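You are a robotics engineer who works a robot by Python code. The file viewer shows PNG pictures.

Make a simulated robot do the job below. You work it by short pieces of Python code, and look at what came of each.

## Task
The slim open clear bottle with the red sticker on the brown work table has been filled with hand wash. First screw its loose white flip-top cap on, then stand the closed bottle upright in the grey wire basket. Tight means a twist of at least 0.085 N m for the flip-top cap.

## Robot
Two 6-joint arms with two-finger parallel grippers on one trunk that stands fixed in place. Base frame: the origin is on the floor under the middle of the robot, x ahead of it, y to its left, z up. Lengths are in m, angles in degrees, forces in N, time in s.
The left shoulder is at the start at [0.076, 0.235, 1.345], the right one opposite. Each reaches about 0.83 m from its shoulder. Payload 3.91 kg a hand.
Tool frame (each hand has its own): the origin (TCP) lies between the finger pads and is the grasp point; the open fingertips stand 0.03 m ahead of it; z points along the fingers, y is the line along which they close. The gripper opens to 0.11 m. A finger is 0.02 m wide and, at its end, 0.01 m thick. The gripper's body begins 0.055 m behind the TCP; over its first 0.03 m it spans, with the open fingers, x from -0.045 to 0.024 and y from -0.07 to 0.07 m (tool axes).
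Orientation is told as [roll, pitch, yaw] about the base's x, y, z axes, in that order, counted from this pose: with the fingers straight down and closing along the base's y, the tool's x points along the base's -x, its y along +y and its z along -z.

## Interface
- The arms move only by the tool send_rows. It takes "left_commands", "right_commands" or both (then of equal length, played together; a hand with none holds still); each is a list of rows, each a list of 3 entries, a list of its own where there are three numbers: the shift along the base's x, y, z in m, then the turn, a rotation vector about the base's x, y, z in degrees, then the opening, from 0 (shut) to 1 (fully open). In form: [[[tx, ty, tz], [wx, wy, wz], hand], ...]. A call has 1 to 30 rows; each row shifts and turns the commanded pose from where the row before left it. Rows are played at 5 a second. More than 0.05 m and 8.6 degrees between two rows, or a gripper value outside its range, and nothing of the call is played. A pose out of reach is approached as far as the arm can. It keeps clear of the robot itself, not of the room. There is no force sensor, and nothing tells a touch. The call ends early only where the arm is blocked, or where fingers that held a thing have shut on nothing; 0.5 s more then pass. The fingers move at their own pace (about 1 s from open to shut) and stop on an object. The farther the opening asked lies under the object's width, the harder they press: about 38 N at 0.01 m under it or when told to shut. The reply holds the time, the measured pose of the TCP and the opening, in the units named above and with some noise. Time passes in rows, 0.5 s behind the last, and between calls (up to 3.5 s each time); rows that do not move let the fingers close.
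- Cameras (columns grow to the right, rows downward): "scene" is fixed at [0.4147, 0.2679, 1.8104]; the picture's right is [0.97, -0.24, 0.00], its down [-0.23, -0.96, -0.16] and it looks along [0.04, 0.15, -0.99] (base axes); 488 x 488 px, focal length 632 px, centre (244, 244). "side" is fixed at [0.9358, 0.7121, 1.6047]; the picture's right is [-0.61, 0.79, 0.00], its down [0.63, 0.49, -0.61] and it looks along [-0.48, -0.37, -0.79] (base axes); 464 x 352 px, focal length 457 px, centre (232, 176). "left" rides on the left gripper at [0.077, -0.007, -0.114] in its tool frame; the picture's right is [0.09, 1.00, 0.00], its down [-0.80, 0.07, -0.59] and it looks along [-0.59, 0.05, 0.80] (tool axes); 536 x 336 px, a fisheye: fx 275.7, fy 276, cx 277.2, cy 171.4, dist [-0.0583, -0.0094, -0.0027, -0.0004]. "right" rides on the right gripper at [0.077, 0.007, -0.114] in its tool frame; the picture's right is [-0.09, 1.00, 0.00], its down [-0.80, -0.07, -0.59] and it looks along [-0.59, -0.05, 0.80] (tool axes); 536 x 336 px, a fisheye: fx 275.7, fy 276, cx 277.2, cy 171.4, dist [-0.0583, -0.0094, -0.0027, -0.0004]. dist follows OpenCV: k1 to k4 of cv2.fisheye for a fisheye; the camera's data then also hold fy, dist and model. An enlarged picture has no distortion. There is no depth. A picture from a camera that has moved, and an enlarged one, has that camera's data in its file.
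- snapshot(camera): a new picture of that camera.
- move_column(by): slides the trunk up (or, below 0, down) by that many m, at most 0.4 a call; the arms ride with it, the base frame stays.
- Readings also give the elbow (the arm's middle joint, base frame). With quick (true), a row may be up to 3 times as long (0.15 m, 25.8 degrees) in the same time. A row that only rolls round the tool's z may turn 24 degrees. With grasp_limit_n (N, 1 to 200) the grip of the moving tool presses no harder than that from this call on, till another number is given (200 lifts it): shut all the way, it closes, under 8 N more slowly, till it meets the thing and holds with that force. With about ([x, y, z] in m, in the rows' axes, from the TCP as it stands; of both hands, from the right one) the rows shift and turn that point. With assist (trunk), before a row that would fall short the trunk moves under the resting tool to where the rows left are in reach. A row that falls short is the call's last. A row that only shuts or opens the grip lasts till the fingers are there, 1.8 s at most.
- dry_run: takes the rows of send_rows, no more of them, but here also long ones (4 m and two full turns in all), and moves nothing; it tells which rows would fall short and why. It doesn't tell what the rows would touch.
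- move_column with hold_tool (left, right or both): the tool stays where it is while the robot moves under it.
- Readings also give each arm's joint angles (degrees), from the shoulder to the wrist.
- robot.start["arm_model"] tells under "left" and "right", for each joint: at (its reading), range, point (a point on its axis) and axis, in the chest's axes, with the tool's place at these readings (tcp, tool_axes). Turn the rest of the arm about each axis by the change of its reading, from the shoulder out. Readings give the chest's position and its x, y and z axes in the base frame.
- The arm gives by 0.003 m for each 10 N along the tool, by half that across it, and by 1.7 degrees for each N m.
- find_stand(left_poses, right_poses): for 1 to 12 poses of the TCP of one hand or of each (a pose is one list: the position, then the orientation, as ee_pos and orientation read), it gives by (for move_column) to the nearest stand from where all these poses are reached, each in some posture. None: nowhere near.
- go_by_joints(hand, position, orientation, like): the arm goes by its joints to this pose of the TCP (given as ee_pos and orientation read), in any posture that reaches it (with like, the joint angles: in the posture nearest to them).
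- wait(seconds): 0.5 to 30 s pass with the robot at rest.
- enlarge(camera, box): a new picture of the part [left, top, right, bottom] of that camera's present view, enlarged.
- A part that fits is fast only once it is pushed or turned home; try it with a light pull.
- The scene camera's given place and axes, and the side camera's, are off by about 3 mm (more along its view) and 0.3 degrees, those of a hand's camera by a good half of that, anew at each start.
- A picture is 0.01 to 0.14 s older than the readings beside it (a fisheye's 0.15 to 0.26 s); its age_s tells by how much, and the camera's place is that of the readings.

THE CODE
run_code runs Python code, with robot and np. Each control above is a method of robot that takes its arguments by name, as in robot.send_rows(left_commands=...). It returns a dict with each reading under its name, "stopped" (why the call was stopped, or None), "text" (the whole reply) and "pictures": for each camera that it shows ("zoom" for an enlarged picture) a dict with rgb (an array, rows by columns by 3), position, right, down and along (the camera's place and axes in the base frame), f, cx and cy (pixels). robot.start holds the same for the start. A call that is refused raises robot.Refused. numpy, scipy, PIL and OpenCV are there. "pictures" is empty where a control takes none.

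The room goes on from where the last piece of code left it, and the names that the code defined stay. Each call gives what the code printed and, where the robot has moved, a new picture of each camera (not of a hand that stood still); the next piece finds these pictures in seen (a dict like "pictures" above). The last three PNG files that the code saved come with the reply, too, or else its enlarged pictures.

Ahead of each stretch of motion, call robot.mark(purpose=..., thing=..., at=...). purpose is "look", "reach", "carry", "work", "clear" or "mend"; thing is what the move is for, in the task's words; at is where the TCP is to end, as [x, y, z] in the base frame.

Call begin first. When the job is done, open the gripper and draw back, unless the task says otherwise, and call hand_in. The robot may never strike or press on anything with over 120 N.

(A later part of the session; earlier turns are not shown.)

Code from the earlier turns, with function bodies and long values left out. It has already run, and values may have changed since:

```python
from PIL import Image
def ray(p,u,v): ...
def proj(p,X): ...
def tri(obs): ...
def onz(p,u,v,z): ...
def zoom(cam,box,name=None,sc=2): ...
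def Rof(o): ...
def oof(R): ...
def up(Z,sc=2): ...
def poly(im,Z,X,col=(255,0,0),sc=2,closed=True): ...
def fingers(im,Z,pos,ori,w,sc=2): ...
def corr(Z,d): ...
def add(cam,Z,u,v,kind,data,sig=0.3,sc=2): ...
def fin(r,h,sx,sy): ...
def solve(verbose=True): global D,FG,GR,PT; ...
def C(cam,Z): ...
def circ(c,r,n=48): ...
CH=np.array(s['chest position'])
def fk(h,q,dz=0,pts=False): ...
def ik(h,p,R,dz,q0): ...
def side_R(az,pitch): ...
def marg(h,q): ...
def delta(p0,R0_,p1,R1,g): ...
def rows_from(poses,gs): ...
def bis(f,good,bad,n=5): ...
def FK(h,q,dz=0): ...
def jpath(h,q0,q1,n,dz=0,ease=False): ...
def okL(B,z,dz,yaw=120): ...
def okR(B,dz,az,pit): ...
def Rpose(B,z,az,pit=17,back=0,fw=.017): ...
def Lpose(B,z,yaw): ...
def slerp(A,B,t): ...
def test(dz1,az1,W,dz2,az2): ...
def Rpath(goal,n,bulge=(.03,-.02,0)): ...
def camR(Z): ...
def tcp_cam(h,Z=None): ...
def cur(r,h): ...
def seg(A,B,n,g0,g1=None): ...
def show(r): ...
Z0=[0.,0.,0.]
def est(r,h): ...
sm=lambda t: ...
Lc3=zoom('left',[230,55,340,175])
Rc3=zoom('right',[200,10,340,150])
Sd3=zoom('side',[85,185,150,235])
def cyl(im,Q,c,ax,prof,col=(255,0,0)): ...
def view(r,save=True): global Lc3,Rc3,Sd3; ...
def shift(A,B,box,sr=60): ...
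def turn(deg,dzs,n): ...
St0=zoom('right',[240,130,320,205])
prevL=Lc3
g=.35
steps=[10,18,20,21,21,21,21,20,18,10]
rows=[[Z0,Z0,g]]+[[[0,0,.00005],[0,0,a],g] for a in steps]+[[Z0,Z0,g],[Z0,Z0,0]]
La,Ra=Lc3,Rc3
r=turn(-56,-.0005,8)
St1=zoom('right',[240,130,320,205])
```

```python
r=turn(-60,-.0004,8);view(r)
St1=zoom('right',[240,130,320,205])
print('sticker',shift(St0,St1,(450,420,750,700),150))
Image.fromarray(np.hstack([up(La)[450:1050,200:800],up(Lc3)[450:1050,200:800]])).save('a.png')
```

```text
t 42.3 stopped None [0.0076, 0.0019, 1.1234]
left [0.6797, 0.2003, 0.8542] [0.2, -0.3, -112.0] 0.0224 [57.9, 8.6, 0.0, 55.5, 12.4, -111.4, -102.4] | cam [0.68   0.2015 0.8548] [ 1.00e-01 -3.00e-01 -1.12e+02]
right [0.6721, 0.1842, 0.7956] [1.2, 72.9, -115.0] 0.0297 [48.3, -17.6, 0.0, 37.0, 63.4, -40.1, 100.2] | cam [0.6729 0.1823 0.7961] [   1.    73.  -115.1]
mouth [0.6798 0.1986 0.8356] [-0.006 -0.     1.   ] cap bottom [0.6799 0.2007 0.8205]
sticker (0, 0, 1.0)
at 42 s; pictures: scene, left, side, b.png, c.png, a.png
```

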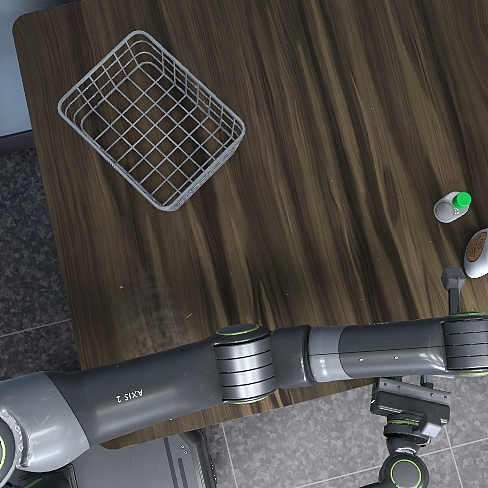

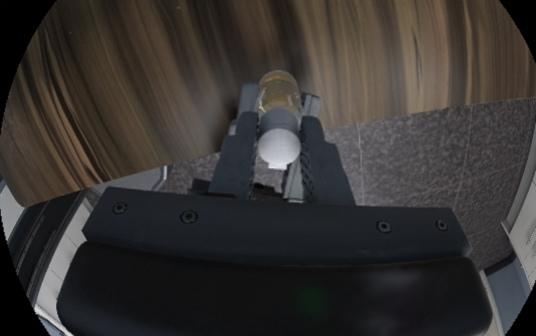

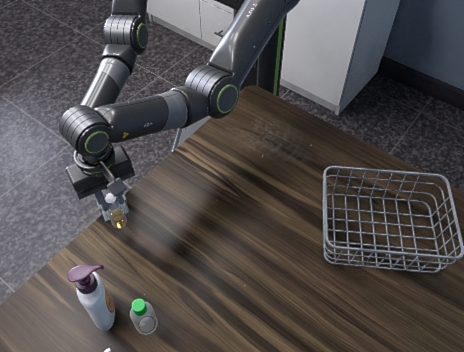

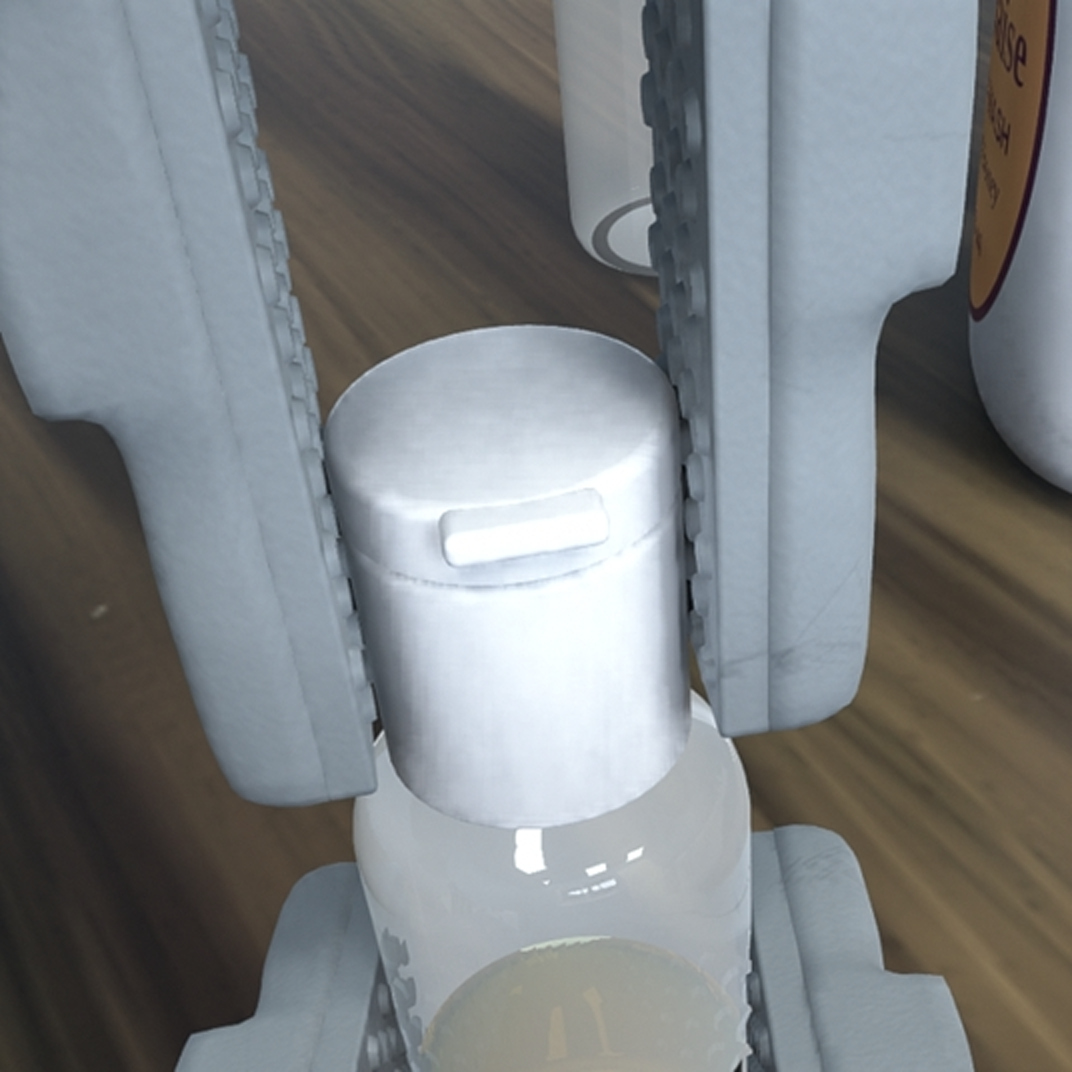

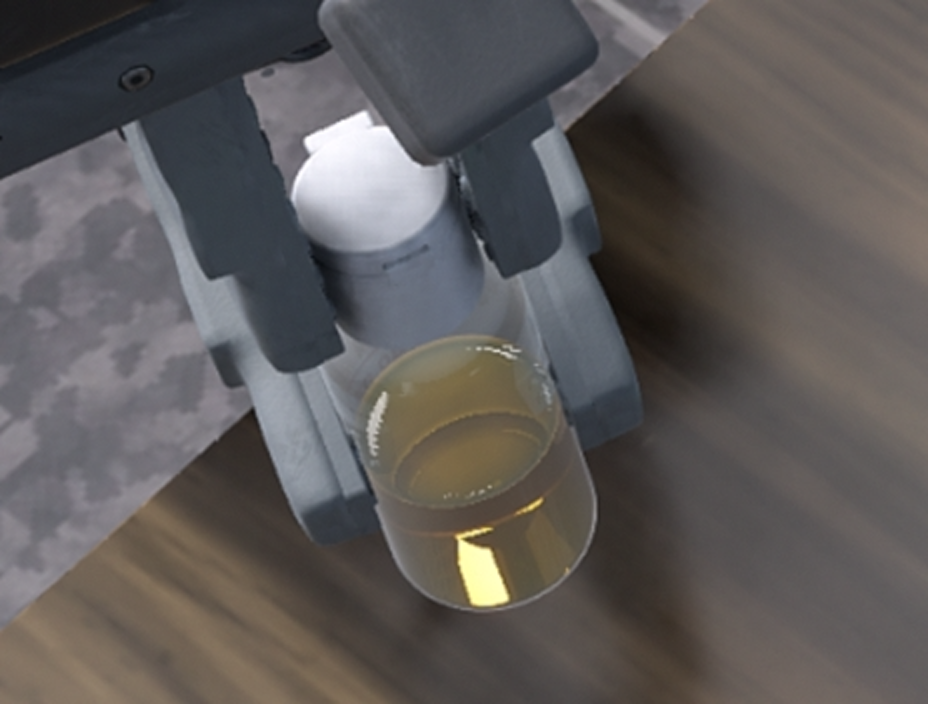

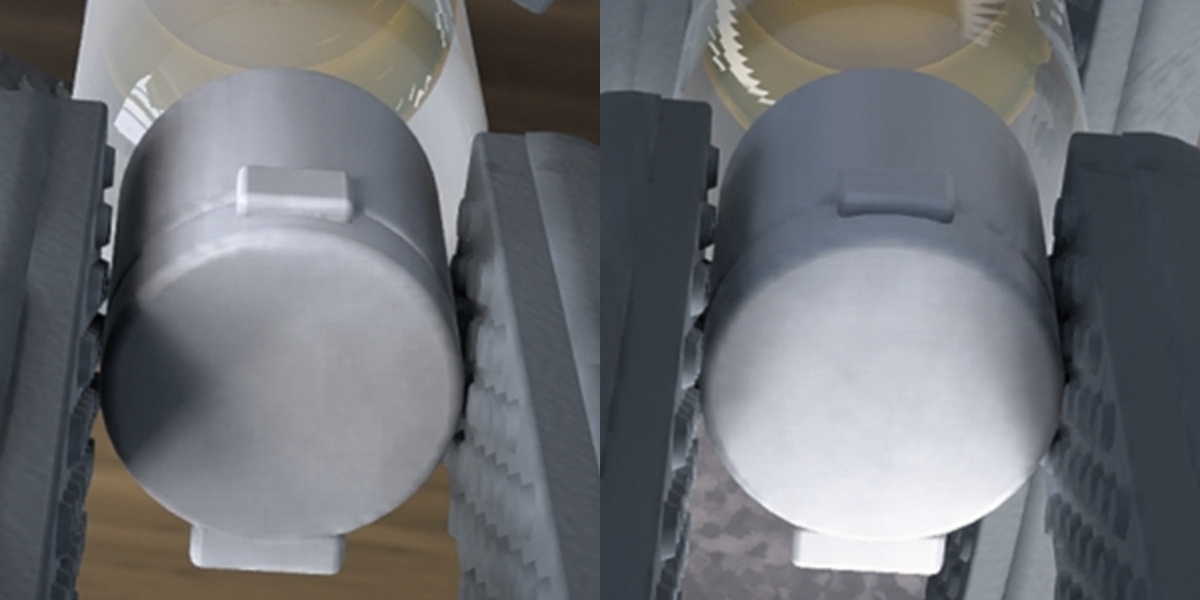

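```python
r=turn(-64,-.0004,10);view(r)
St1=zoom('right',[240,130,320,205])
print('sticker',shift(St0,St1,(450,420,750,700),150))
Image.fromarray(np.hstack([up(La)[450:1050,200:800],up(Lc3)[450:1050,200:800]])).save('a.png')
```

```text
t 45.2 stopped None [0.0077, 0.0018, 1.1234]
left [0.6784, 0.1996, 0.8548] [-0.3, -0.3, -176.1] 0.0244 [58.0, 8.4, 0.0, 55.3, 11.6, -111.7, -166.6] | cam [0.6799 0.2006 0.854 ] [  -0.4   -0.3 -176. ]
right [0.6751, 0.1825, 0.7951] [0.7, 73.1, -115.6] 0.0298 [48.4, -17.6, 0.0, 36.6, 63.9, -39.5, 99.9] | cam [0.6733 0.1832 0.7963] [   0.8   73.1 -115.7]
mouth [0.6816 0.1981 0.8355] [-0.006 -0.003  1.   ] cap bottom [0.6789 0.2003 0.8204]
sticker (-16, -2, 0.9)
at 45 s; pictures: scene, left, side, b.png, c.png, a.png
```

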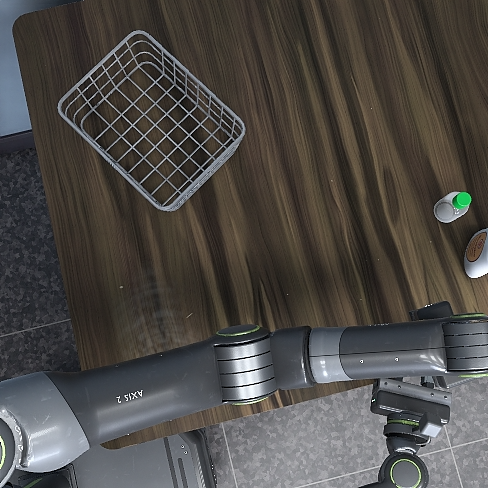

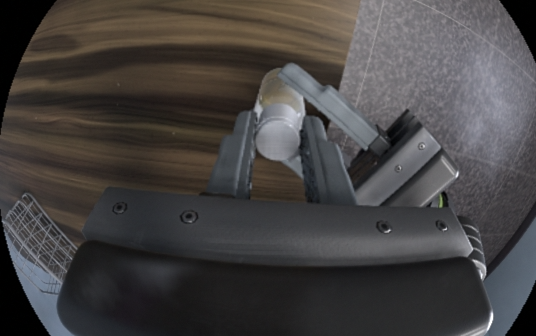

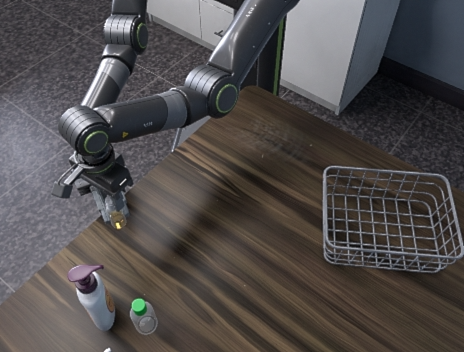

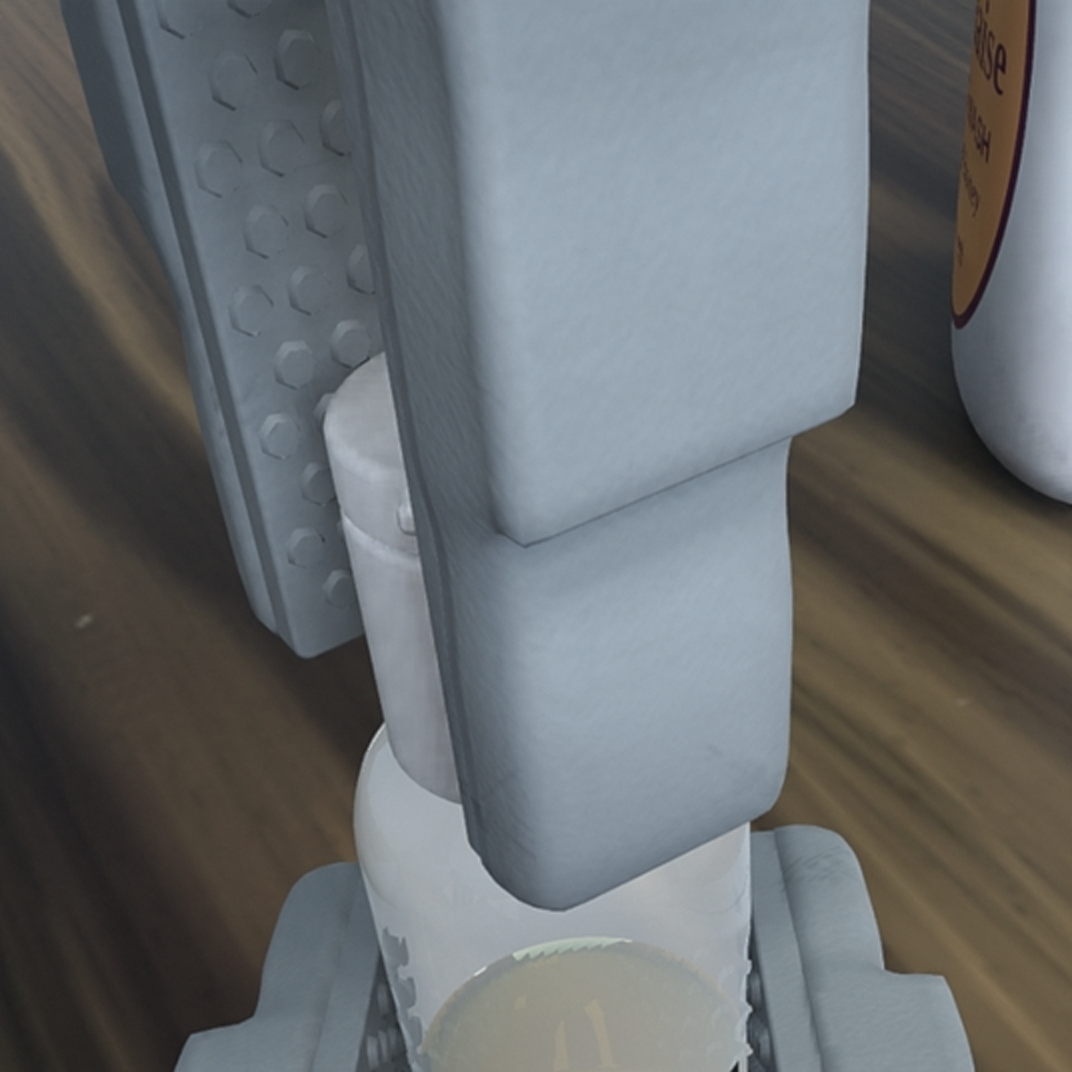

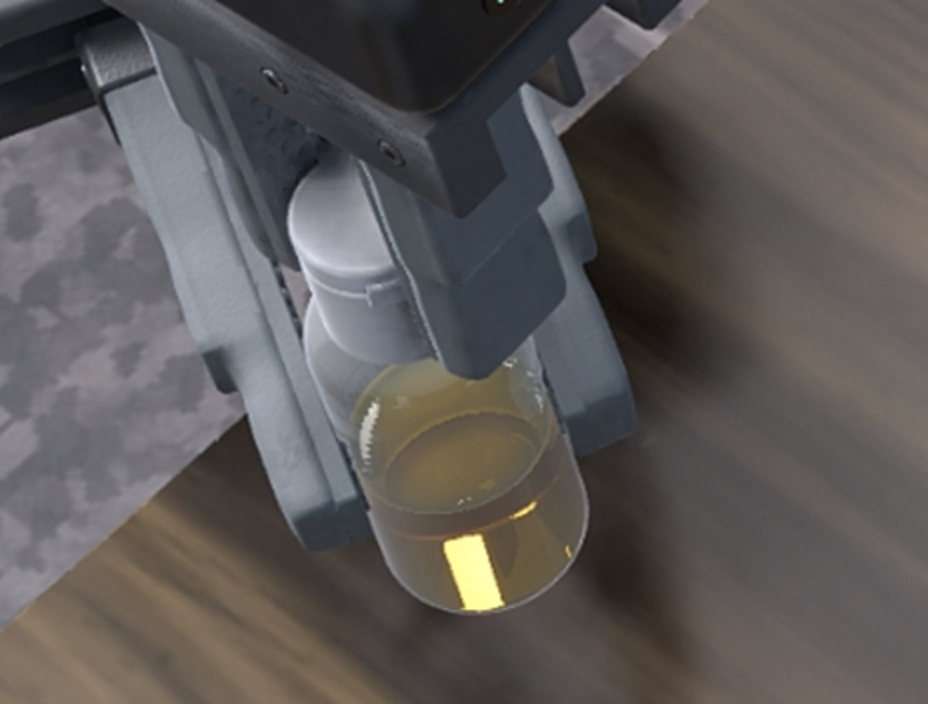

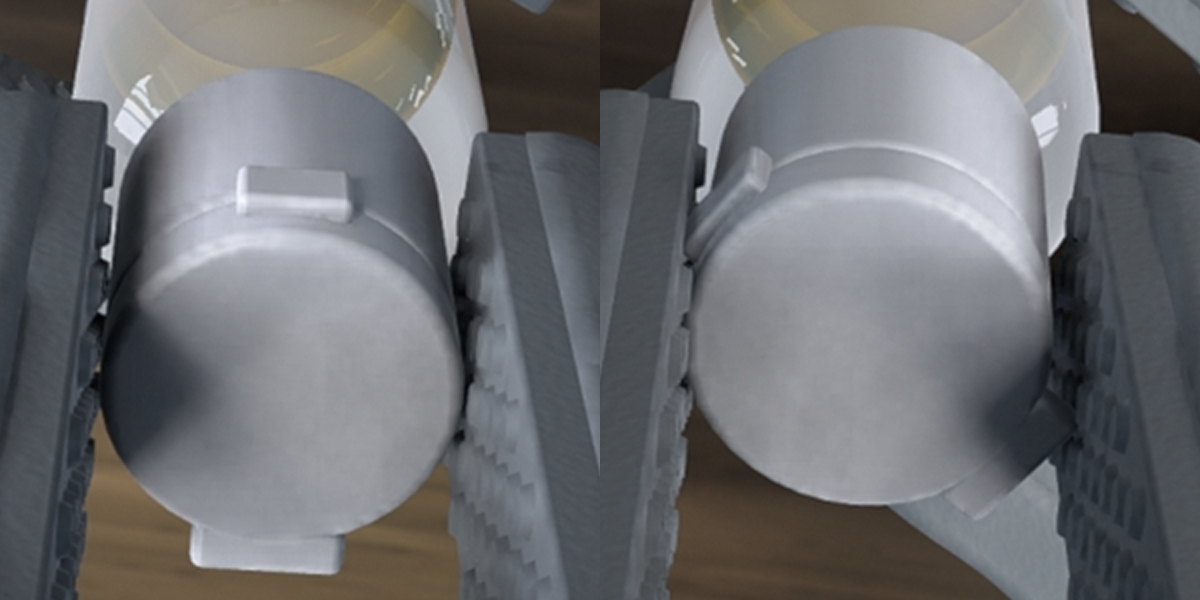

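```python
robot.mark(purpose='reach',thing='closed bottle, by its cap',at=[.681,.2,.855])
rows=[[Z0,Z0,g]]+[[[.0002,0,0],[0,0,8],g]]*7
r=robot.send_rows(left_commands=rows);show(r);view(r)
Lb=zoom('left',[230,55,340,175]);Rb=zoom('right',[190,30,360,205]);Sb=Sd3
cc=np.array([.6805,.2,.8445])
for nm,cam,Z in zip('abc',('left','right','side'),(Lb,Rb,Sb)):
    Q=C(cam,Z);im=up(Z);cyl(im,Q,cc,np.array([0,0,1.]),((0,.0113),(-.024,.0113),(-.093,.0155)));Image.fromarray(im).save(nm+'.png')
```

```text
t 47.6 stopped None [0.0077, 0.0018, 1.1234]
left [0.6814, 0.1986, 0.8535] [-0.1, -0.2, -119.9] 0.0385 [58.4, 8.6, 0.0, 54.3, 12.1, -111.1, -110.5] | cam [0.6819 0.1993 0.854 ] [  -0.2   -0.2 -119.9]
right [0.6726, 0.1832, 0.7958] [1.2, 73.4, -114.8] 0.0298 [48.4, -17.5, 0.0, 36.6, 64.5, -40.0, 99.2] | cam [0.6714 0.1835 0.7975] [   1.1   73.3 -115. ]
mouth [0.6791 0.1984 0.8365] [-0.01  -0.007  1.   ] cap bottom [0.6815 0.1989 0.8198]
at 48 s; pictures: scene, left, side, a.png, b.png, c.png
```

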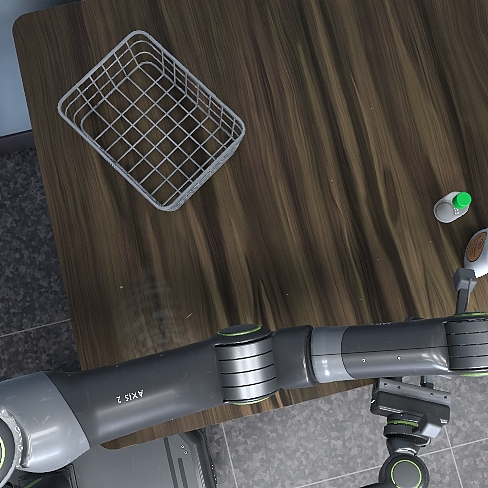

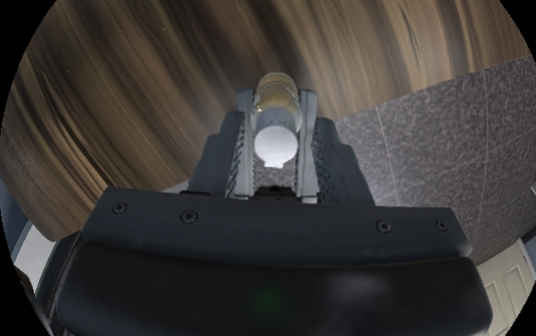

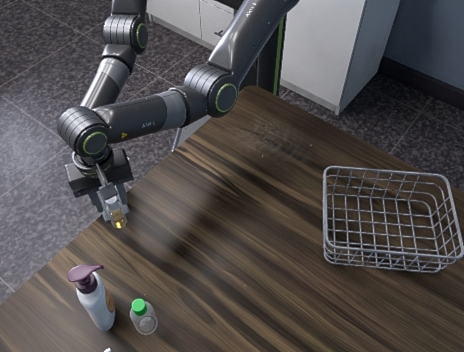

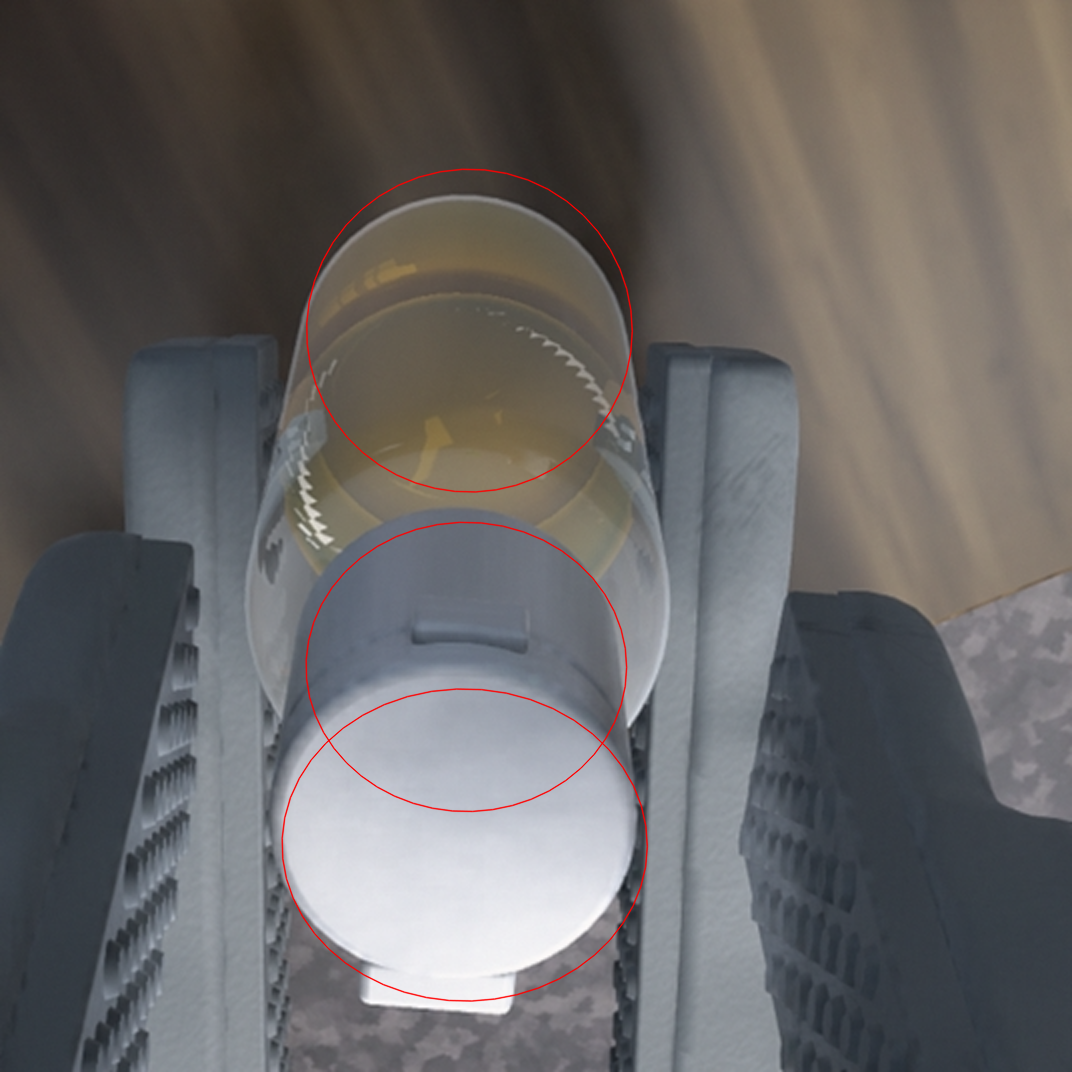

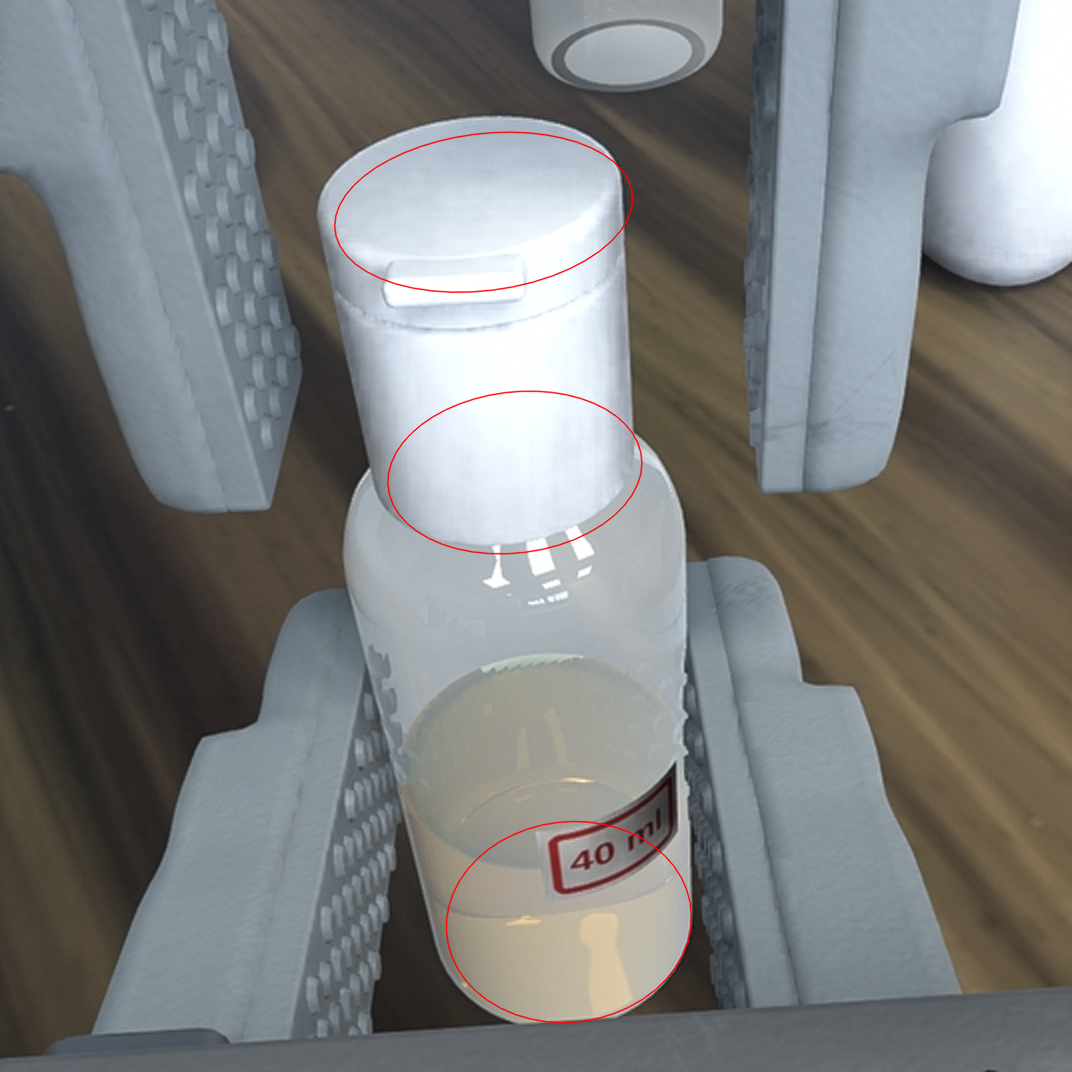

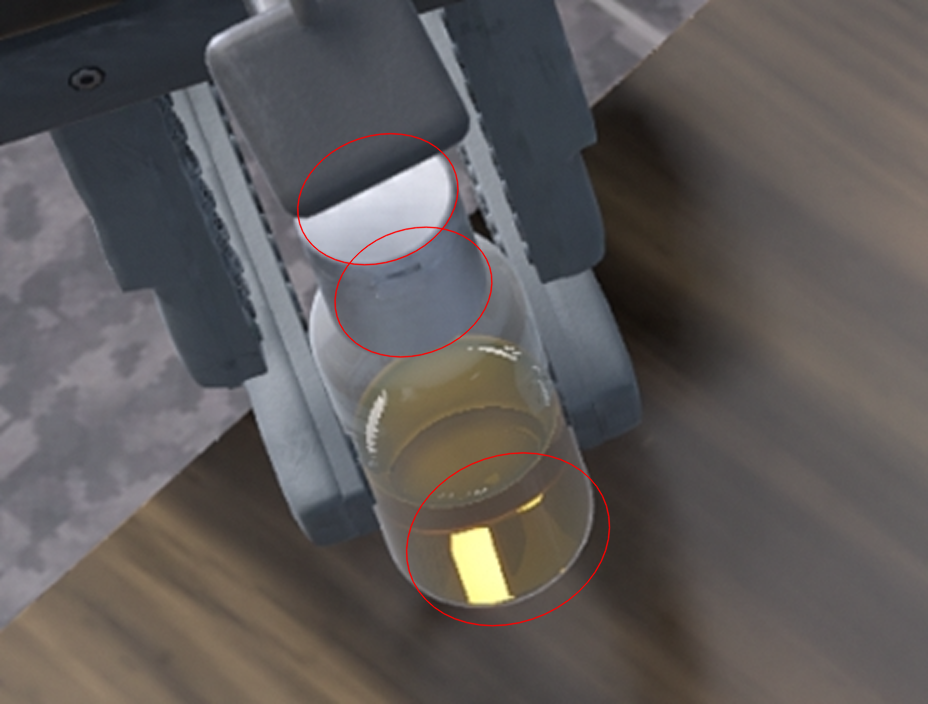

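```python
robot.mark(purpose='clear',thing='closed bottle',at=[.672,.183,.796])
r=robot.send_rows(right_commands=[[Z0,Z0,.6]]);show(r)
Lb=zoom('left',[230,55,340,175]);Rb=zoom('right',[190,30,360,205]);Sb=zoom('side',[85,185,150,235])
cc=np.array([.679,.199,.8435])
for nm,cam,Z in zip('abc',('left','right','side'),(Lb,Rb,Sb)):
    Q=C(cam,Z);im=up(Z);cyl(im,Q,cc,np.array([0,0,1.]),((0,.0113),(-.024,.0113),(-.092,.0155)));Image.fromarray(im).save(nm+'.png')
```

```text
t 48.6 stopped None [0.0076, 0.0018, 1.1234]
left [0.6811, 0.1983, 0.8531] [-0.2, -0.2, -120.1] 0.0385 [58.4, 8.5, 0.0, 54.4, 12.1, -111.1, -110.6] | cam [0.6816 0.199  0.8537] [  -0.2   -0.2 -120. ]
right [0.6724, 0.1831, 0.7958] [1.0, 73.2, -115.0] 0.0656 [48.3, -17.5, 0.0, 36.7, 64.2, -40.1, 99.5] | cam [0.6712 0.1834 0.7975] [   1.    73.3 -115.1]
at 49 s; pictures: scene, right, side, a.png, b.png, c.png
```

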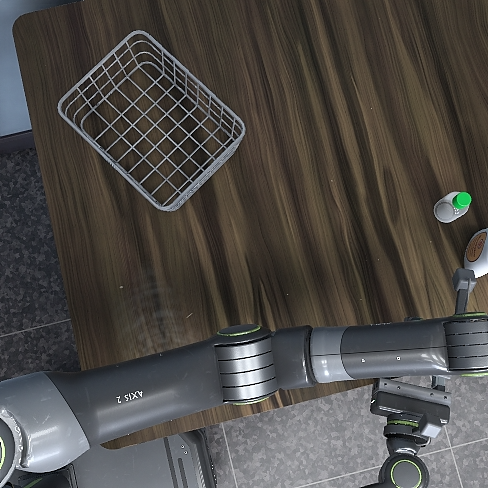

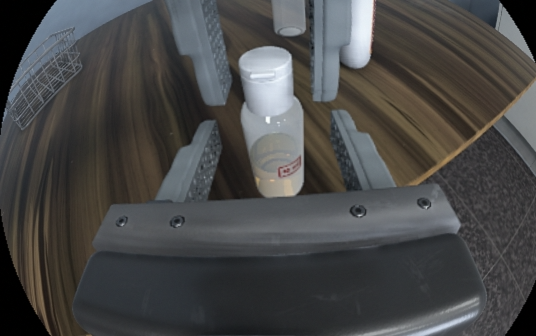

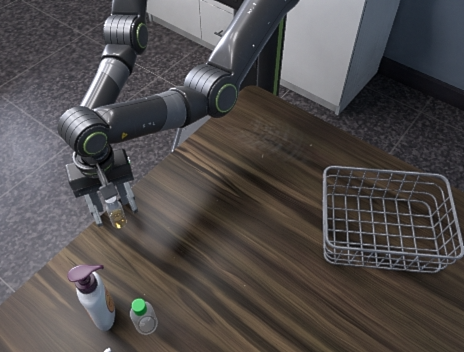

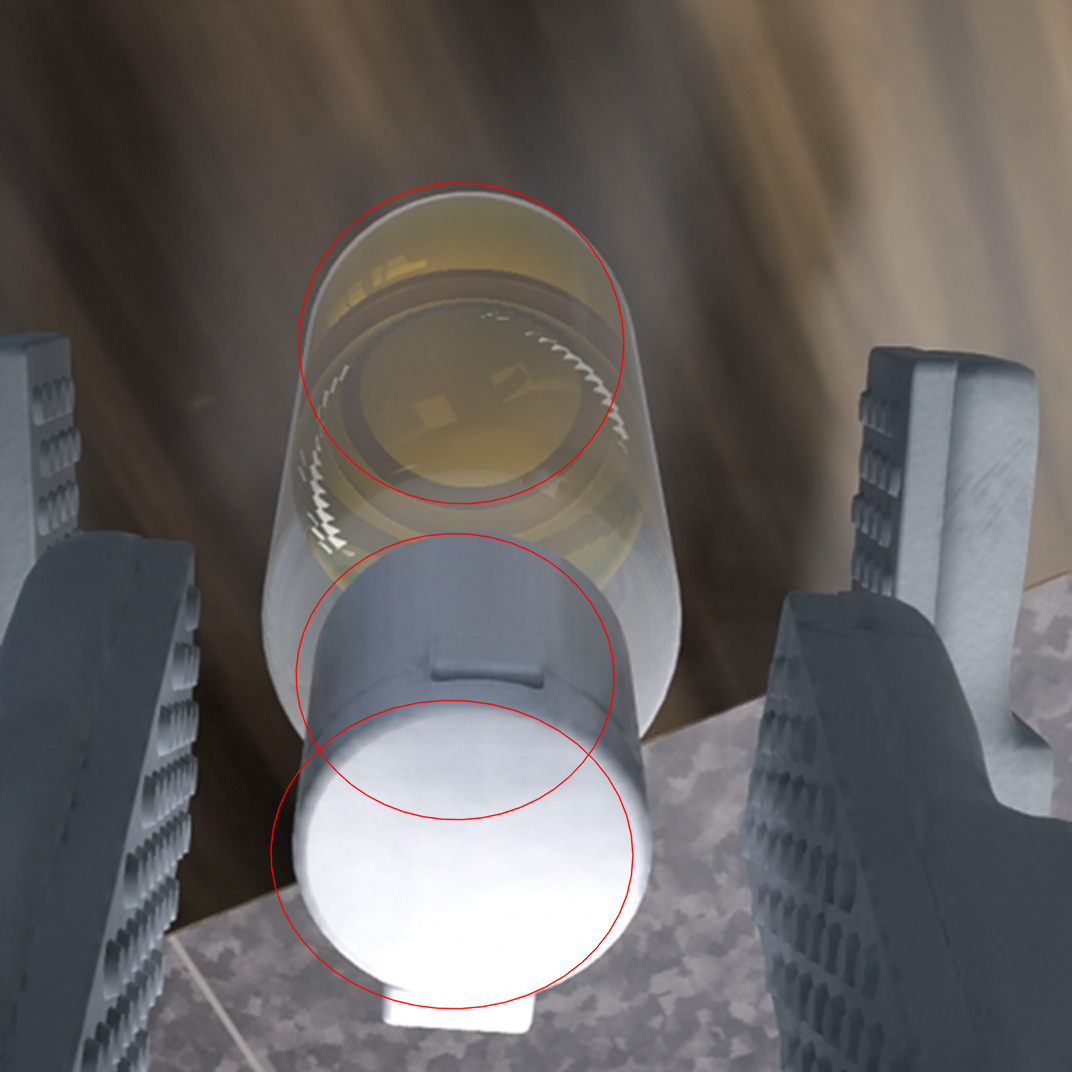

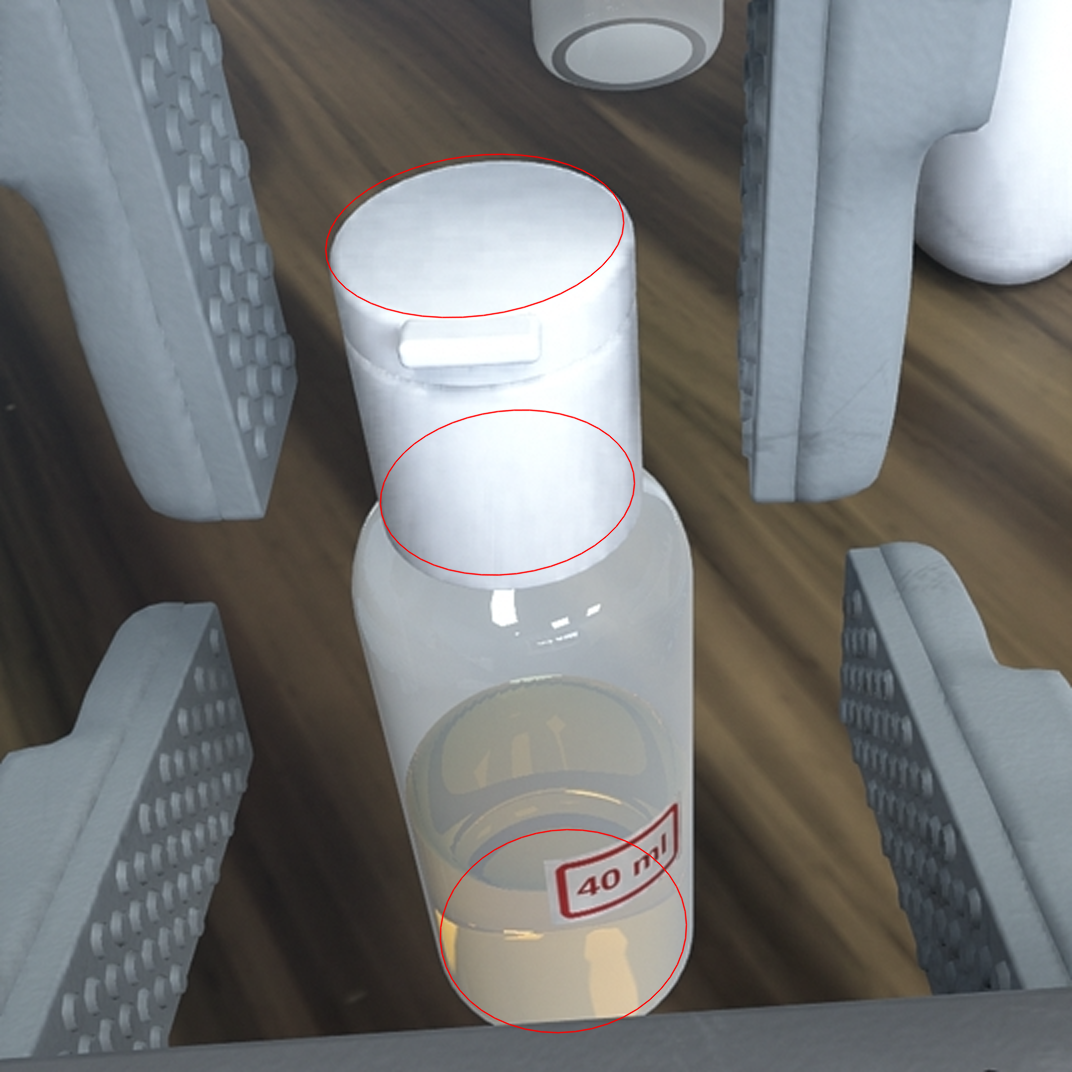

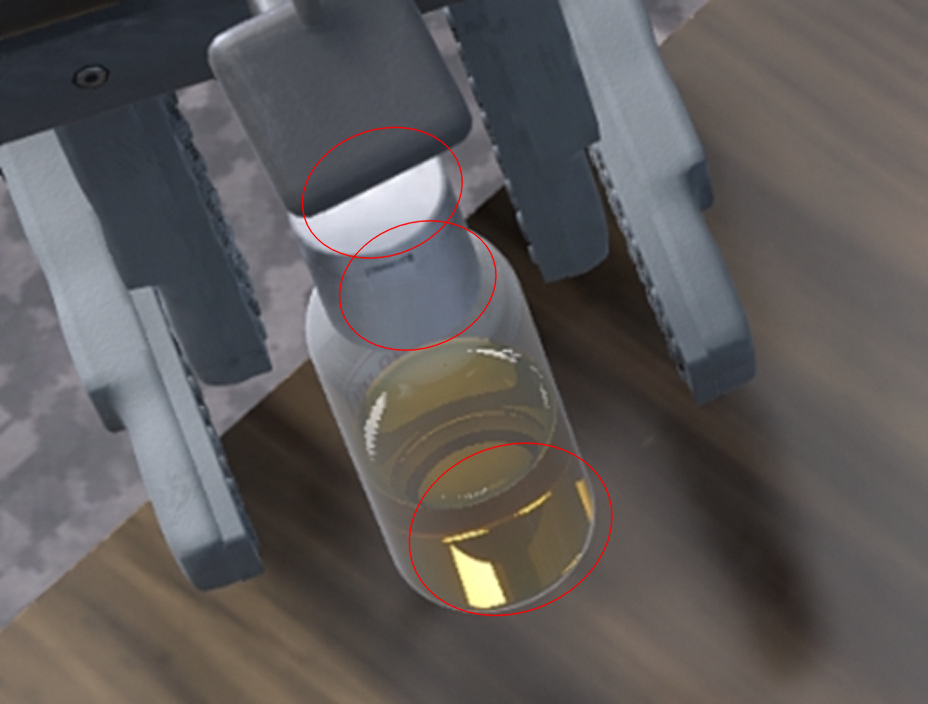

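```python
robot.mark(purpose='reach',thing='closed bottle, by its cap',at=[.680,.198,.8535])
r=robot.send_rows(left_commands=[[[-.0011,-.0005,0],Z0,.28],[Z0,Z0,0]],grasp_limit_n=16);show(r);rg=r;gp=est(r,'left')
Lg=zoom('left',[230,55,340,175])
robot.mark(purpose='carry',thing='closed bottle into the grey wire basket',at=[.3687,.6467,.859])
r=robot.move_column(by=.135);show(r)
Lg2=zoom('left',[230,55,340,175])
Image.fromarray(np.hstack([Lg['rgb'],Lg2['rgb']])).save('a.png')
dz=r['chest position'][2]-CH[2]
L_a=est(r,'left')
for bul in(0,.03,.06):
    q=r['left_joint angles'];o=[]
    for t in np.linspace(0,1,9):
        p,R=slerp(L_a,Lpose(GR[:2],.968,-100),t);p=p+bul*np.sin(np.pi*t)*np.array([.82,.57,0])
        q,e=ik('left',p,R,dz,q);o.append((round(q[1]),round(q[3]),round(q[5]),round(e)))
    print(bul,o)
for z in(.93,.89,.86):
    q,e=ik('left',*Lpose(GR[:2],z,-100),dz,q);print(q.round(),round(e),fk('left',q,dz,True)[2][3].round(2))
```

```text
t 50.3 stopped None [0.0077, 0.0019, 1.1234]
left [0.6807, 0.1984, 0.854] [-0.4, -0.3, -120.1] 0.0228 [58.4, 8.4, 0.0, 54.2, 12.0, -111.3, -110.5] | cam [0.6812 0.1987 0.8533] [  -0.4   -0.3 -119.9]
right [0.6725, 0.1832, 0.7958] [1.1, 73.2, -114.9] 0.0656 [48.3, -17.5, 0.0, 36.7, 64.2, -40.1, 99.5] | cam [0.6713 0.1835 0.7975] [   1.    73.3 -115.1]
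t 52.5 stopped None [0.0072, 0.0005, 1.2558]
left [0.6806, 0.1984, 0.989] [-0.4, -0.3, -120.2] 0.0228 [58.4, 8.5, 0.0, 54.5, 12.0, -111.5, -110.5] | cam [0.6827 0.2003 0.9874] [  -0.3   -0.2 -120. ]
right [0.6742, 0.1837, 0.9292] [1.0, 73.2, -114.9] 0.0656 [48.1, -17.5, 0.0, 37.2, 63.8, -40.3, 99.9] | cam [0.6722 0.1831 0.9301] [   0.9   73.2 -115. ]
0 [(8, 53, -111, 0), (15, 70, -115, 10), (24, 83, -115, 18), (33, 90, -115, 16), (42, 93, -115, 9), (51, 93, -114, 0), (62, 92, -104, 0), (72, 89, -94, 0), (81, 83, -83, 0)]
0.03 [(8, 53, -111, 0), (15, 66, -115, 4), (23, 76, -115, 11), (32, 81, -115, 10), (41, 84, -115, 5), (50, 86, -113, 0), (60, 87, -105, 0), (71, 86, -95, 0), (81, 83, -83, 0)]
0.06 [(8, 53, -111, 0), (16, 61, -114, 0), (23, 67, -115, 3), (32, 71, -115, 2), (40, 74, -115, 0), (49, 78, -112, 0), (58, 81, -106, 0), (69, 83, -97, 0), (81, 83, -83, 0)]
[  -4.   75.    0.   80.   76.  -83. -110.] 0 [0.09 0.57 1.16]
[  -3.   69.    0.   77.   70.  -83. -113.] 0 [0.09 0.56 1.13]
[  -1.   64.    0.   73.   66.  -82. -115.] 0 [0.09 0.55 1.1 ]
at 53 s; pictures: scene, right, left, side, a.png
```

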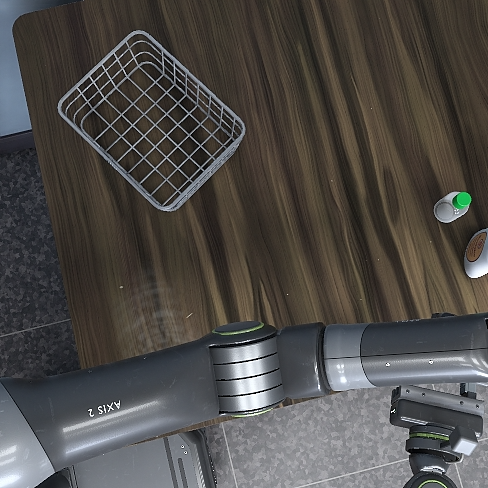

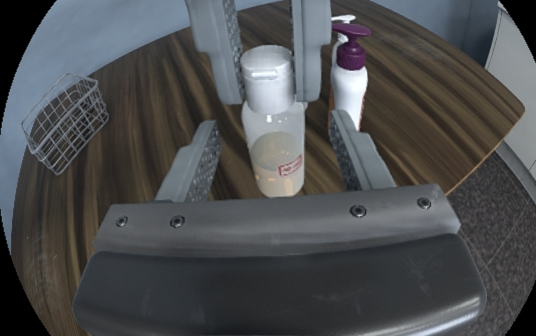

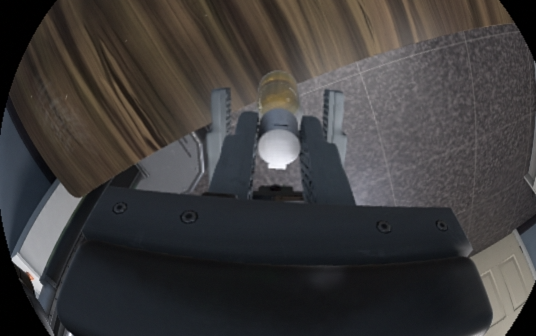

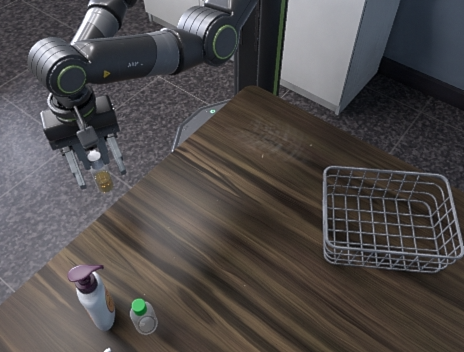

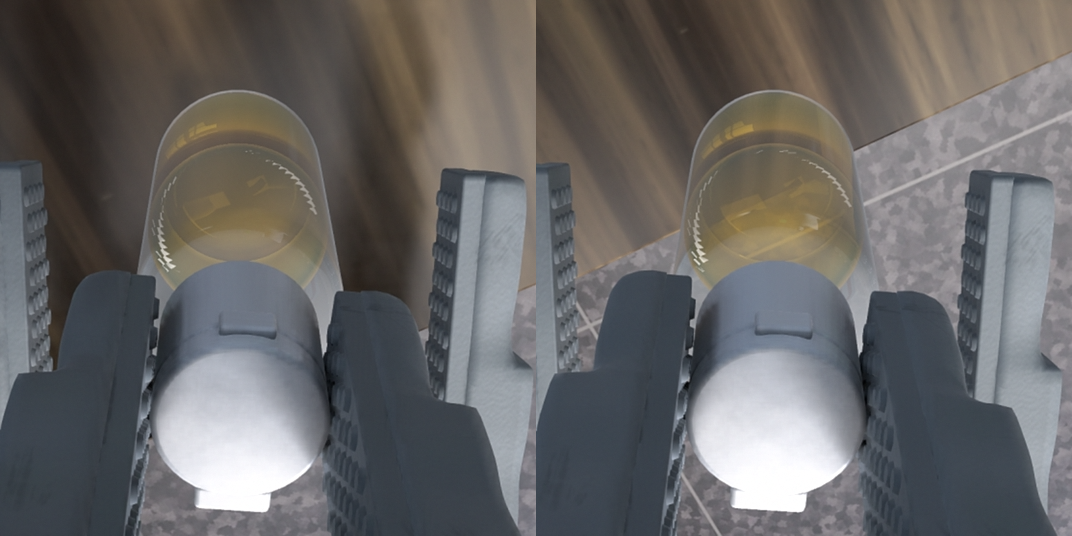

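```python
from scipy.interpolate import CubicSpline
pts=np.array([L_a[0],[.690,.24,.986],[.675,.34,.982],[.60,.475,.978],[.48,.59,.975],[.405,.636,.965],[.374,.646,.93],[*GR[:2],.872]])
sl=np.r_[0,np.cumsum(np.linalg.norm(np.diff(pts,axis=0),axis=1))];sp=CubicSpline(sl,pts)
n=30;Rend=Rof([0,0,-120]);Rend=gp[1]
L=[(sp(sm(t)*sl[-1]),slerp(L_a,(L_a[0],Rend),t)[1]) for t in np.linspace(0,1,n+1)]
print([p.round(3).tolist() for p,_ in L[::2]])
rl=rows_from(L,0);tx=robot.dry_run(left_commands=rl)['text'];print(tx)
if tx.startswith('every'):
    r=robot.send_rows(left_commands=rl);show(r)
    Lk=zoom('left',[225,30,335,140],'a');Sk=zoom('side',[350,190,420,250],'b');Lk2=zoom('left',[305,50,375,120],'c')
```

```text
[[0.682, 0.199, 0.988], [0.684, 0.207, 0.988], [0.689, 0.231, 0.986], [0.69, 0.267, 0.985], [0.683, 0.313, 0.983], [0.665, 0.366, 0.981], [0.637, 0.421, 0.98], [0.601, 0.474, 0.978], [0.558, 0.523, 0.975], [0.51, 0.566, 0.974], [0.459, 0.605, 0.976], [0.412, 0.633, 0.969], [0.379, 0.645, 0.939], [0.366, 0.647, 0.904], [0.366, 0.647, 0.88], [0.369, 0.647, 0.872]]
every row is in reach
t 58.9 stopped None [0.005, 0.005, 1.2553]
left [0.3672, 0.6451, 0.8739] [-0.4, -0.3, -120.2] 0.0228 [-2.1, 66.0, 0.0, 75.3, 67.0, -82.3, -134.1] | cam [0.3688 0.6466 0.8718] [  -0.4   -0.2 -120. ]
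right [0.6731, 0.1847, 0.9311] [1.1, 73.2, -115.0] 0.0656 [48.2, -17.3, 0.0, 37.1, 64.2, -40.4, 99.8] | cam [0.6704 0.1832 0.9306] [   0.9   73.3 -115. ]
at 59 s; pictures: scene, left, side, a.png, b.png, c.png
```

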